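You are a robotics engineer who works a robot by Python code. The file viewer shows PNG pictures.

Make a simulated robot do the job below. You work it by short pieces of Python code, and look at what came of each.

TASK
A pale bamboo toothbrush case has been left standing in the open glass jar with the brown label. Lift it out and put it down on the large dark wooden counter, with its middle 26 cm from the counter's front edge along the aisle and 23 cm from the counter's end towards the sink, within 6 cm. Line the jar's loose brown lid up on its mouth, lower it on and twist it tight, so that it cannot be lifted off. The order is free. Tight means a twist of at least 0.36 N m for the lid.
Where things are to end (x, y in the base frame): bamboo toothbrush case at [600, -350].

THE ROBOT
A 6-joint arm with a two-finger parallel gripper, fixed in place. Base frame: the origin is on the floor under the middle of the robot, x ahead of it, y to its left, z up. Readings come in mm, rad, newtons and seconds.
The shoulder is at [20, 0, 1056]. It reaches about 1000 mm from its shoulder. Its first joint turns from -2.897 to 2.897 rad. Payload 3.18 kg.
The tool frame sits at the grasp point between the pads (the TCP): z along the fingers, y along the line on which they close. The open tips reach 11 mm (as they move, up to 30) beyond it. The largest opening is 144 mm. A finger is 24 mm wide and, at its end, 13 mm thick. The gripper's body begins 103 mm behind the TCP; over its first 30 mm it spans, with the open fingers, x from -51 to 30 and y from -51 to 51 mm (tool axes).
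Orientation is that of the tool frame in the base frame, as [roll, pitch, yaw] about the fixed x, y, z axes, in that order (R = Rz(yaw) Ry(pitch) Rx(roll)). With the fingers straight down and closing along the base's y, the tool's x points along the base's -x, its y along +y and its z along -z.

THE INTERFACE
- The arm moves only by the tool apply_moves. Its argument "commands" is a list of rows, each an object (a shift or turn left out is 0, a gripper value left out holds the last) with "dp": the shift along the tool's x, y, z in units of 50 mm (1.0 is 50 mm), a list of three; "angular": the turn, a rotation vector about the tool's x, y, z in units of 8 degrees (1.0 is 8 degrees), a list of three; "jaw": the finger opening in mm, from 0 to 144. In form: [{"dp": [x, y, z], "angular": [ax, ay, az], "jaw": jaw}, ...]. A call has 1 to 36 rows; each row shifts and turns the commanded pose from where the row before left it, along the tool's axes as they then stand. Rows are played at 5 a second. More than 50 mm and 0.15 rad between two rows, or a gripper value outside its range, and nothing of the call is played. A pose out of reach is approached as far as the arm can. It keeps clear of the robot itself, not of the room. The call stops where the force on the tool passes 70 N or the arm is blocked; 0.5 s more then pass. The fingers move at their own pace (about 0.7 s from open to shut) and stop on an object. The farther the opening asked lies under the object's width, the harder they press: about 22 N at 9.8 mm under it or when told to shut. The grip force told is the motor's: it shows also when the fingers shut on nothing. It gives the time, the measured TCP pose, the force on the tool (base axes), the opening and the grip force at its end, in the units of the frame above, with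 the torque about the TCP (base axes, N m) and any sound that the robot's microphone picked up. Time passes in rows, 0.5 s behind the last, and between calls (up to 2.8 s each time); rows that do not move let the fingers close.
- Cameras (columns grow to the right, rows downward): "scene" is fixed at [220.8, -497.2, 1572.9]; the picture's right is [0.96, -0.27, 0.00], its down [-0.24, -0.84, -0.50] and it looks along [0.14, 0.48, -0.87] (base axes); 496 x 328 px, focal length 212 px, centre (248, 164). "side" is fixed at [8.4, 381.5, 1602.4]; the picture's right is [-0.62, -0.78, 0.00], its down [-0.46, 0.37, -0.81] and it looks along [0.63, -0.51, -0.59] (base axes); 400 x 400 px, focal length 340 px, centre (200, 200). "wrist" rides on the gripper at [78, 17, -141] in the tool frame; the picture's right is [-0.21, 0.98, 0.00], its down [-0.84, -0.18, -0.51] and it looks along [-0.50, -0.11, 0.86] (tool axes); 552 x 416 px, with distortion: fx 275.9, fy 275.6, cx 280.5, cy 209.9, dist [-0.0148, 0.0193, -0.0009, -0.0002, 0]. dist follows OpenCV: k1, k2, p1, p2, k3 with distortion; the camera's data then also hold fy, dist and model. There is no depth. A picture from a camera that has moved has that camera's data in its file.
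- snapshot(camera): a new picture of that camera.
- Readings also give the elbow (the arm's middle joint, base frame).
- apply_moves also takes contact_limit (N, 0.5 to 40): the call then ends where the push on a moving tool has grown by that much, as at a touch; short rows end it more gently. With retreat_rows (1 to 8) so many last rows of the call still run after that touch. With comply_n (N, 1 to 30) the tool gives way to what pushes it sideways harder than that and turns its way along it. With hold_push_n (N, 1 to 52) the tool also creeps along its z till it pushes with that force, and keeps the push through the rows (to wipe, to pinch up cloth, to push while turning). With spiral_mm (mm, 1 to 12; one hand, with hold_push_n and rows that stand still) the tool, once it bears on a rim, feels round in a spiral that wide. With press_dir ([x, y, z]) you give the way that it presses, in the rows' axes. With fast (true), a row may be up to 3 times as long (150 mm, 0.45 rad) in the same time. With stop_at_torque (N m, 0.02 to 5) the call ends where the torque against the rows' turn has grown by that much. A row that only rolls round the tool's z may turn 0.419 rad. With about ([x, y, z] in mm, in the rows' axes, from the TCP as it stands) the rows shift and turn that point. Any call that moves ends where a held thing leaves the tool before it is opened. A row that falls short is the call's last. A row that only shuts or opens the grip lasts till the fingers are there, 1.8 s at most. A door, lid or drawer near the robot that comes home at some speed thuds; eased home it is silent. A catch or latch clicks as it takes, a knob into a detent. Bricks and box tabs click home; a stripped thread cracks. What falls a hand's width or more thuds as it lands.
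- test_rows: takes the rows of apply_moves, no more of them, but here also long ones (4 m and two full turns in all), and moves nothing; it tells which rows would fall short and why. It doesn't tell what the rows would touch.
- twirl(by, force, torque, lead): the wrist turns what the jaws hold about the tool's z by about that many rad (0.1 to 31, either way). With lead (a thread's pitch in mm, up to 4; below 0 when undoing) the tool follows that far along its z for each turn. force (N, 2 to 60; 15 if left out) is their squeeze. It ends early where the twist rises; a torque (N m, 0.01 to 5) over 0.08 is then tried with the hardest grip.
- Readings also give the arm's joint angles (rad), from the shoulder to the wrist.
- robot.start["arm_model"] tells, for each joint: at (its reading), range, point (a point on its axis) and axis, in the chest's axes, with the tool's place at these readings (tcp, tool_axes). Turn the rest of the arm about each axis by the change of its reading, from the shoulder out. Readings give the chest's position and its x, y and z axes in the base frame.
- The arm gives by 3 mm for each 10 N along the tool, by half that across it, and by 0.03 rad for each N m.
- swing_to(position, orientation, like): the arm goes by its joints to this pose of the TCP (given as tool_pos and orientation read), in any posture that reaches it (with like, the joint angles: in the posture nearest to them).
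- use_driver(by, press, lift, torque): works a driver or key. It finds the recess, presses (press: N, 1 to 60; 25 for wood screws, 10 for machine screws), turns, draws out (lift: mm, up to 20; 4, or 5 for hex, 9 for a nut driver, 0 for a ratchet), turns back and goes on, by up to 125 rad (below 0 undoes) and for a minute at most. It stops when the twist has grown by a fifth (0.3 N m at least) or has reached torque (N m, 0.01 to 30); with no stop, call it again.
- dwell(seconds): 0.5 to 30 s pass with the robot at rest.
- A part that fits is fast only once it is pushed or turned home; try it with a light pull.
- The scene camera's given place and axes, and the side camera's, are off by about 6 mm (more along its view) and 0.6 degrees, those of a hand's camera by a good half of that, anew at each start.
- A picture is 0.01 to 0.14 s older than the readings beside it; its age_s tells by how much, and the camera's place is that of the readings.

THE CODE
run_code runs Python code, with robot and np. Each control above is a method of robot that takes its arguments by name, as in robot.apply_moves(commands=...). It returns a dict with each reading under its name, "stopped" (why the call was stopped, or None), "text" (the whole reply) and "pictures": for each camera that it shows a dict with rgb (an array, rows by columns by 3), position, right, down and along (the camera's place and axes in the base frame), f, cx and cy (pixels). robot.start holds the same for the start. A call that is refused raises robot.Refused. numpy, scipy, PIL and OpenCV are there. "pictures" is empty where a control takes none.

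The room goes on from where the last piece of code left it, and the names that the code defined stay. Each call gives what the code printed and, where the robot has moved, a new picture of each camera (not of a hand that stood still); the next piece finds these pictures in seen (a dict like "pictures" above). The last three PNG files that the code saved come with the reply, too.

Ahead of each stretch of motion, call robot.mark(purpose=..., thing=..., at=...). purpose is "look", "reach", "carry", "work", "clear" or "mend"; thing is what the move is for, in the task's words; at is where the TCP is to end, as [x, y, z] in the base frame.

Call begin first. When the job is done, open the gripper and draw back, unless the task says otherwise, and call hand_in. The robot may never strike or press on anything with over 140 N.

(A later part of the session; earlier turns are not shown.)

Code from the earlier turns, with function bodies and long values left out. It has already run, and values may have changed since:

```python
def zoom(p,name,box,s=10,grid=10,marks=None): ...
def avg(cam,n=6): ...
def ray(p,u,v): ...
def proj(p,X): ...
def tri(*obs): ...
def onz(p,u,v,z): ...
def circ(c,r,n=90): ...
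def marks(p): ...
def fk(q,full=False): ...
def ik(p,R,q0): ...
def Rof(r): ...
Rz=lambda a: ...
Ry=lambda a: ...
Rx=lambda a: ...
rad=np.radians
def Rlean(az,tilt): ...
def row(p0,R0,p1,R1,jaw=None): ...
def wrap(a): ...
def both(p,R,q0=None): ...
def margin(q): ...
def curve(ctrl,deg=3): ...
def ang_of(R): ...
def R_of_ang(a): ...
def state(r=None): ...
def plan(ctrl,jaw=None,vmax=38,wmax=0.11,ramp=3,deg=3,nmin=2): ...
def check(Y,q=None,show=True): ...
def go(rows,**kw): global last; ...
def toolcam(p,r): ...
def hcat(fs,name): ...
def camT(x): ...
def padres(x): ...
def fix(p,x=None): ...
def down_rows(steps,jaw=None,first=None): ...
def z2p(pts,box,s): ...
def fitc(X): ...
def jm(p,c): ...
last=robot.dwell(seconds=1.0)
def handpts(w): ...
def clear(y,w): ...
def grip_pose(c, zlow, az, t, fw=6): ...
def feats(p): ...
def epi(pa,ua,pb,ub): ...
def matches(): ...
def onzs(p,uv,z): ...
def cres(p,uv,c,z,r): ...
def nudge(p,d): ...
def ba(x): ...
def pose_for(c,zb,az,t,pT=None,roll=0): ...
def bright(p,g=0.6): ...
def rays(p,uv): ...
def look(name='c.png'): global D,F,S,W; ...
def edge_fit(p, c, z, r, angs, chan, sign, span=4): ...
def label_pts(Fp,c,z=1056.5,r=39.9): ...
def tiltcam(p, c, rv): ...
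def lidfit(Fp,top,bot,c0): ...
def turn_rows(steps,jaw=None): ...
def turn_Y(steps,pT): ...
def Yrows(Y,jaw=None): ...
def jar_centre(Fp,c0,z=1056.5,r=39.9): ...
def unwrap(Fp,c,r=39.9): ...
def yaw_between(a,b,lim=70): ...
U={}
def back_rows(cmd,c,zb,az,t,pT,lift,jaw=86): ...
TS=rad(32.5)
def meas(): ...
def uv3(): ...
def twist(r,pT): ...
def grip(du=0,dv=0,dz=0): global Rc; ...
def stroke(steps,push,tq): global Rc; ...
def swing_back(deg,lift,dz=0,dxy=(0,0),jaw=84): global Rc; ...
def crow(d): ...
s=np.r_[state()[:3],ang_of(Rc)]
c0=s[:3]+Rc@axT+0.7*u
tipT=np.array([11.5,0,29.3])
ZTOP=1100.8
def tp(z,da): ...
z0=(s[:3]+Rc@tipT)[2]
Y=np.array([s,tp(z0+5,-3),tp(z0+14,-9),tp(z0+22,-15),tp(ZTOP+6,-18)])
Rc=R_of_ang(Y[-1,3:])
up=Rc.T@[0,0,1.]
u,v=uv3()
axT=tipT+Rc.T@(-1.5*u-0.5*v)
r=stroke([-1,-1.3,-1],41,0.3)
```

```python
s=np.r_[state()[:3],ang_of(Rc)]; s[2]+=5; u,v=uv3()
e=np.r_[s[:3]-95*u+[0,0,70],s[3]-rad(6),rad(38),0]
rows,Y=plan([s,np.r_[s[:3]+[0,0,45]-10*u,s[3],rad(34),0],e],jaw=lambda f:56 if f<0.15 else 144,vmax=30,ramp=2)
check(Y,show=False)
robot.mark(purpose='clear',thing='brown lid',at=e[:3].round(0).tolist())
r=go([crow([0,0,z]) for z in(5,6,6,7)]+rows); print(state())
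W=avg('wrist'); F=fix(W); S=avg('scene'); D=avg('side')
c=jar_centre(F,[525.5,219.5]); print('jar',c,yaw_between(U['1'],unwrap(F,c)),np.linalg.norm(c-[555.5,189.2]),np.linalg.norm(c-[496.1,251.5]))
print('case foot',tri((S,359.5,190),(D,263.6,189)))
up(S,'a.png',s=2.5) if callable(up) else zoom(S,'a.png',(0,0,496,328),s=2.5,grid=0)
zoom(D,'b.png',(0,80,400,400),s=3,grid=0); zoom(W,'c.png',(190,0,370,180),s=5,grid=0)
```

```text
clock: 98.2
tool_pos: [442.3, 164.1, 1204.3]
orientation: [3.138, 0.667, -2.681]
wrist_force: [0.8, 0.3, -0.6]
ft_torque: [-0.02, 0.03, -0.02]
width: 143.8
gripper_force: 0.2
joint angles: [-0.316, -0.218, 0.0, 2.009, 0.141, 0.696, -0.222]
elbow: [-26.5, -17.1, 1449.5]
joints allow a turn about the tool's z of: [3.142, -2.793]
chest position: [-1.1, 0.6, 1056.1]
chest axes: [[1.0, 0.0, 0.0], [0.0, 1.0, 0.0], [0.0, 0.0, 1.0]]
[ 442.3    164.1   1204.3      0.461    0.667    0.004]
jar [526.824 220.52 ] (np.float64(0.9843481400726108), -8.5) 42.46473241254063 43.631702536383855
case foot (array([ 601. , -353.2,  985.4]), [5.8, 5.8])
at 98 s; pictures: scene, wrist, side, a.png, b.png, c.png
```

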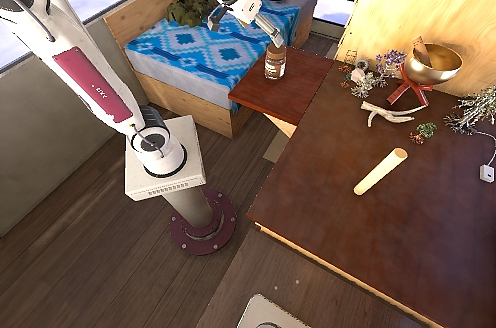

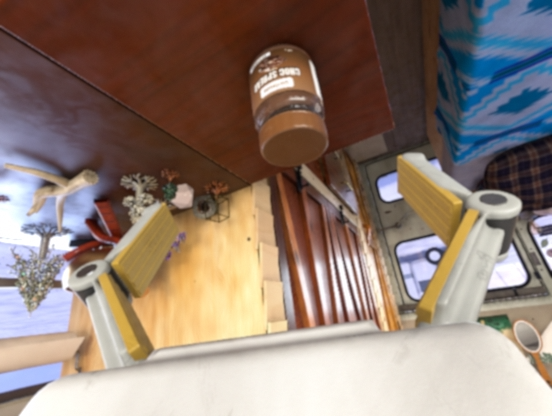

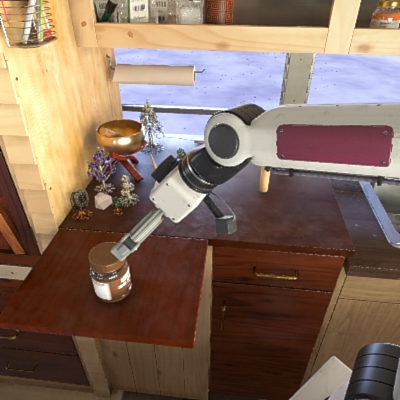

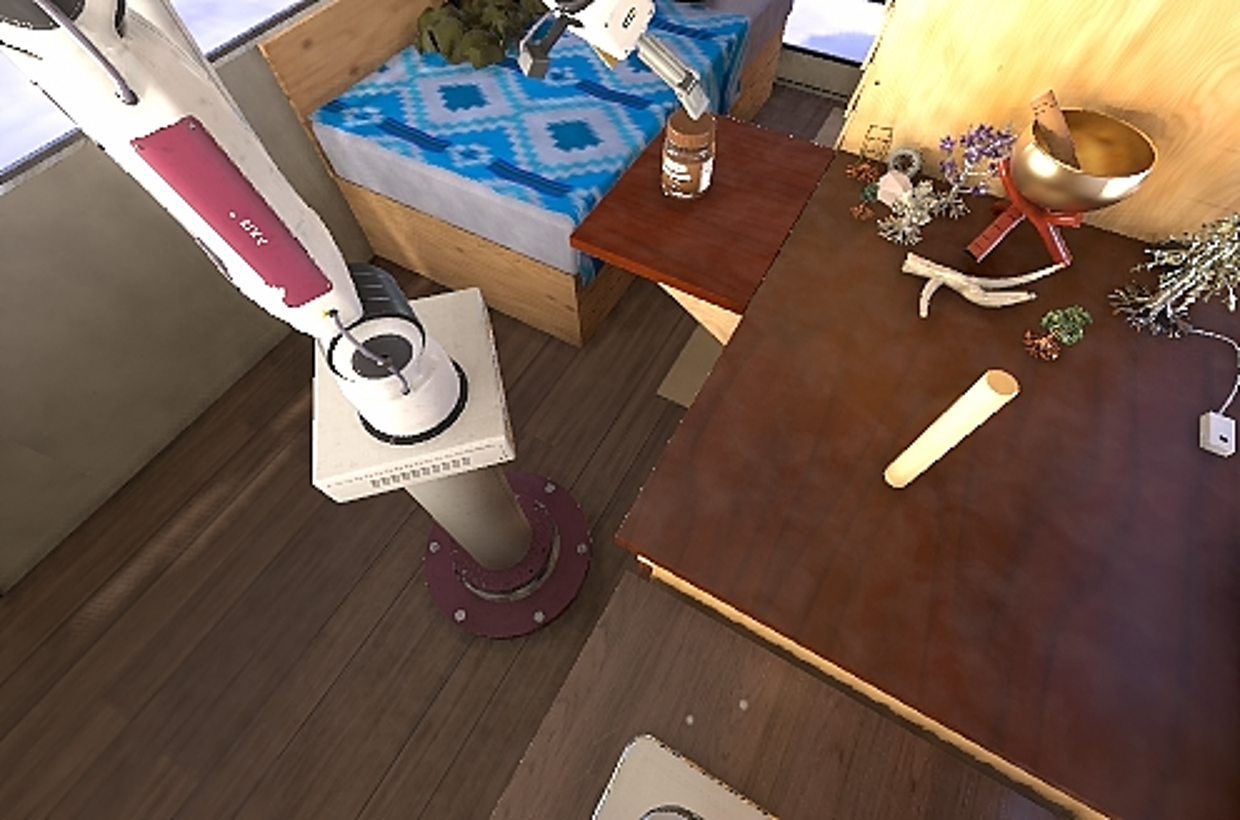

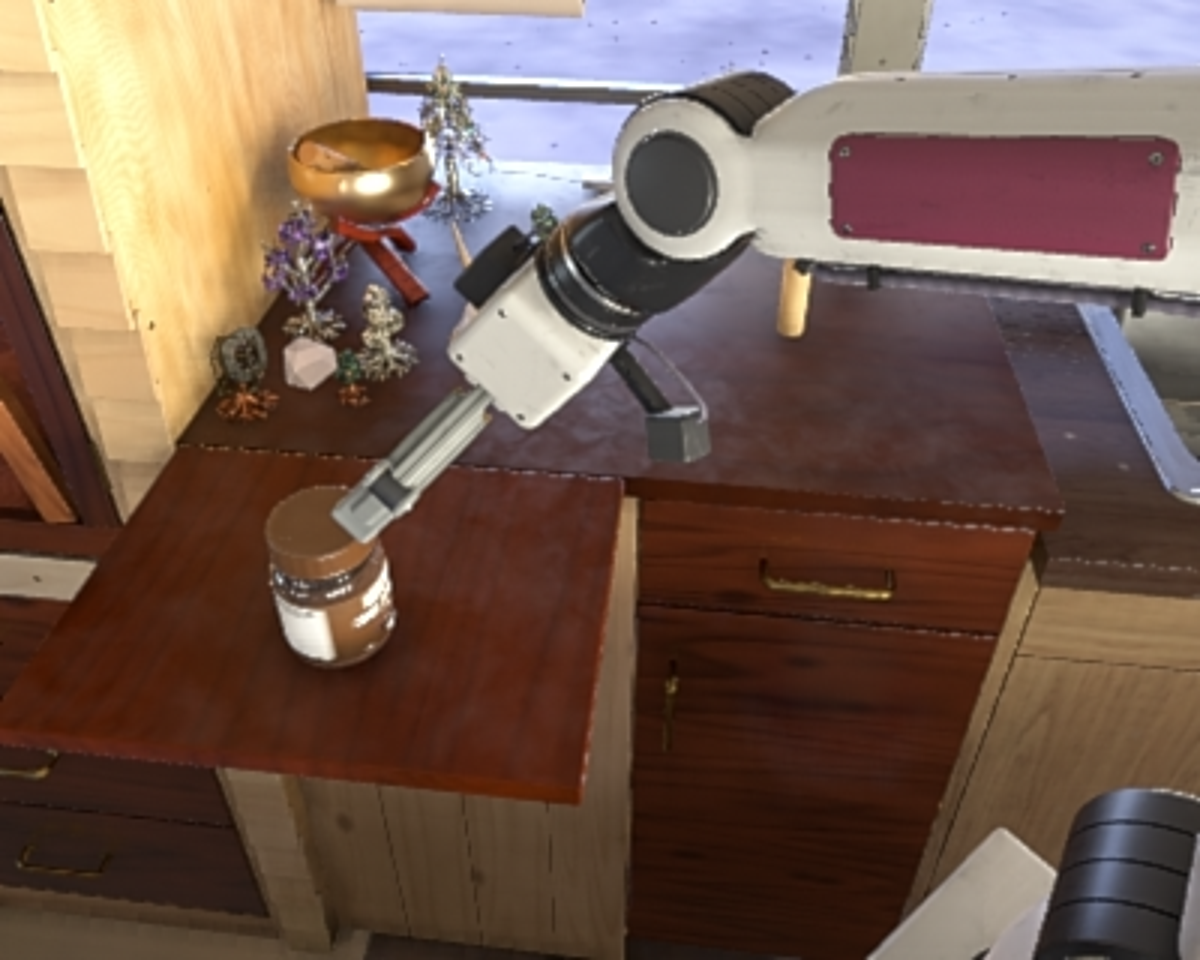

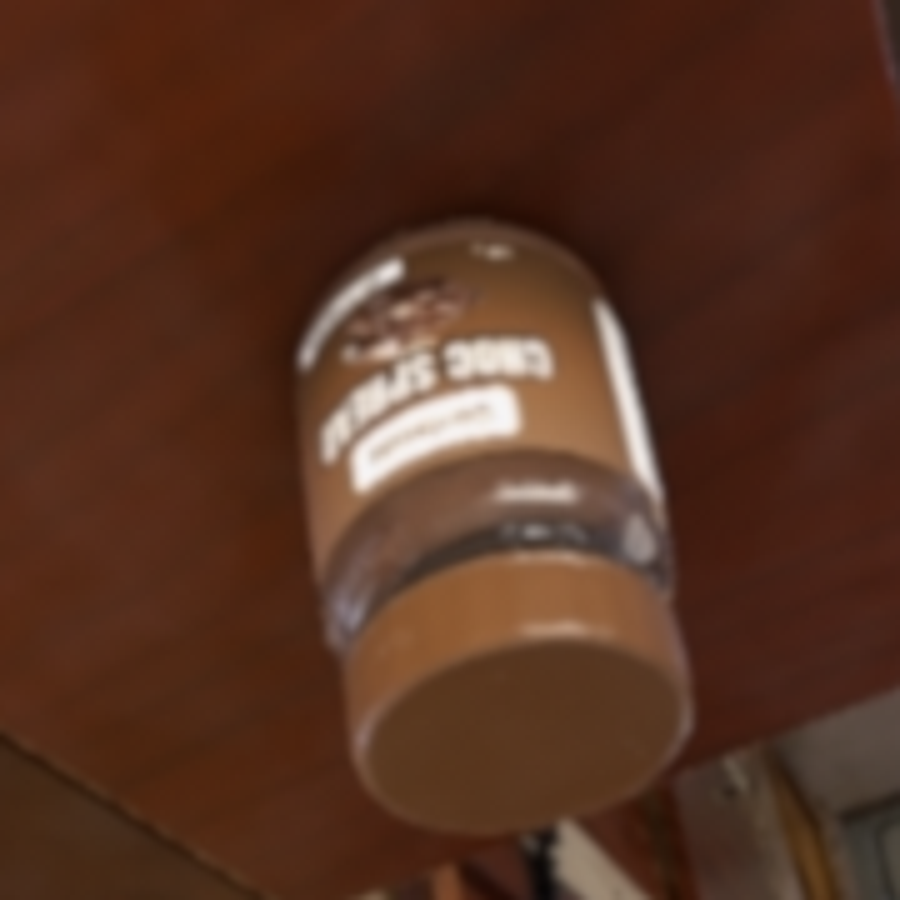

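Request:
hand_in()

```text
Handed in.
```

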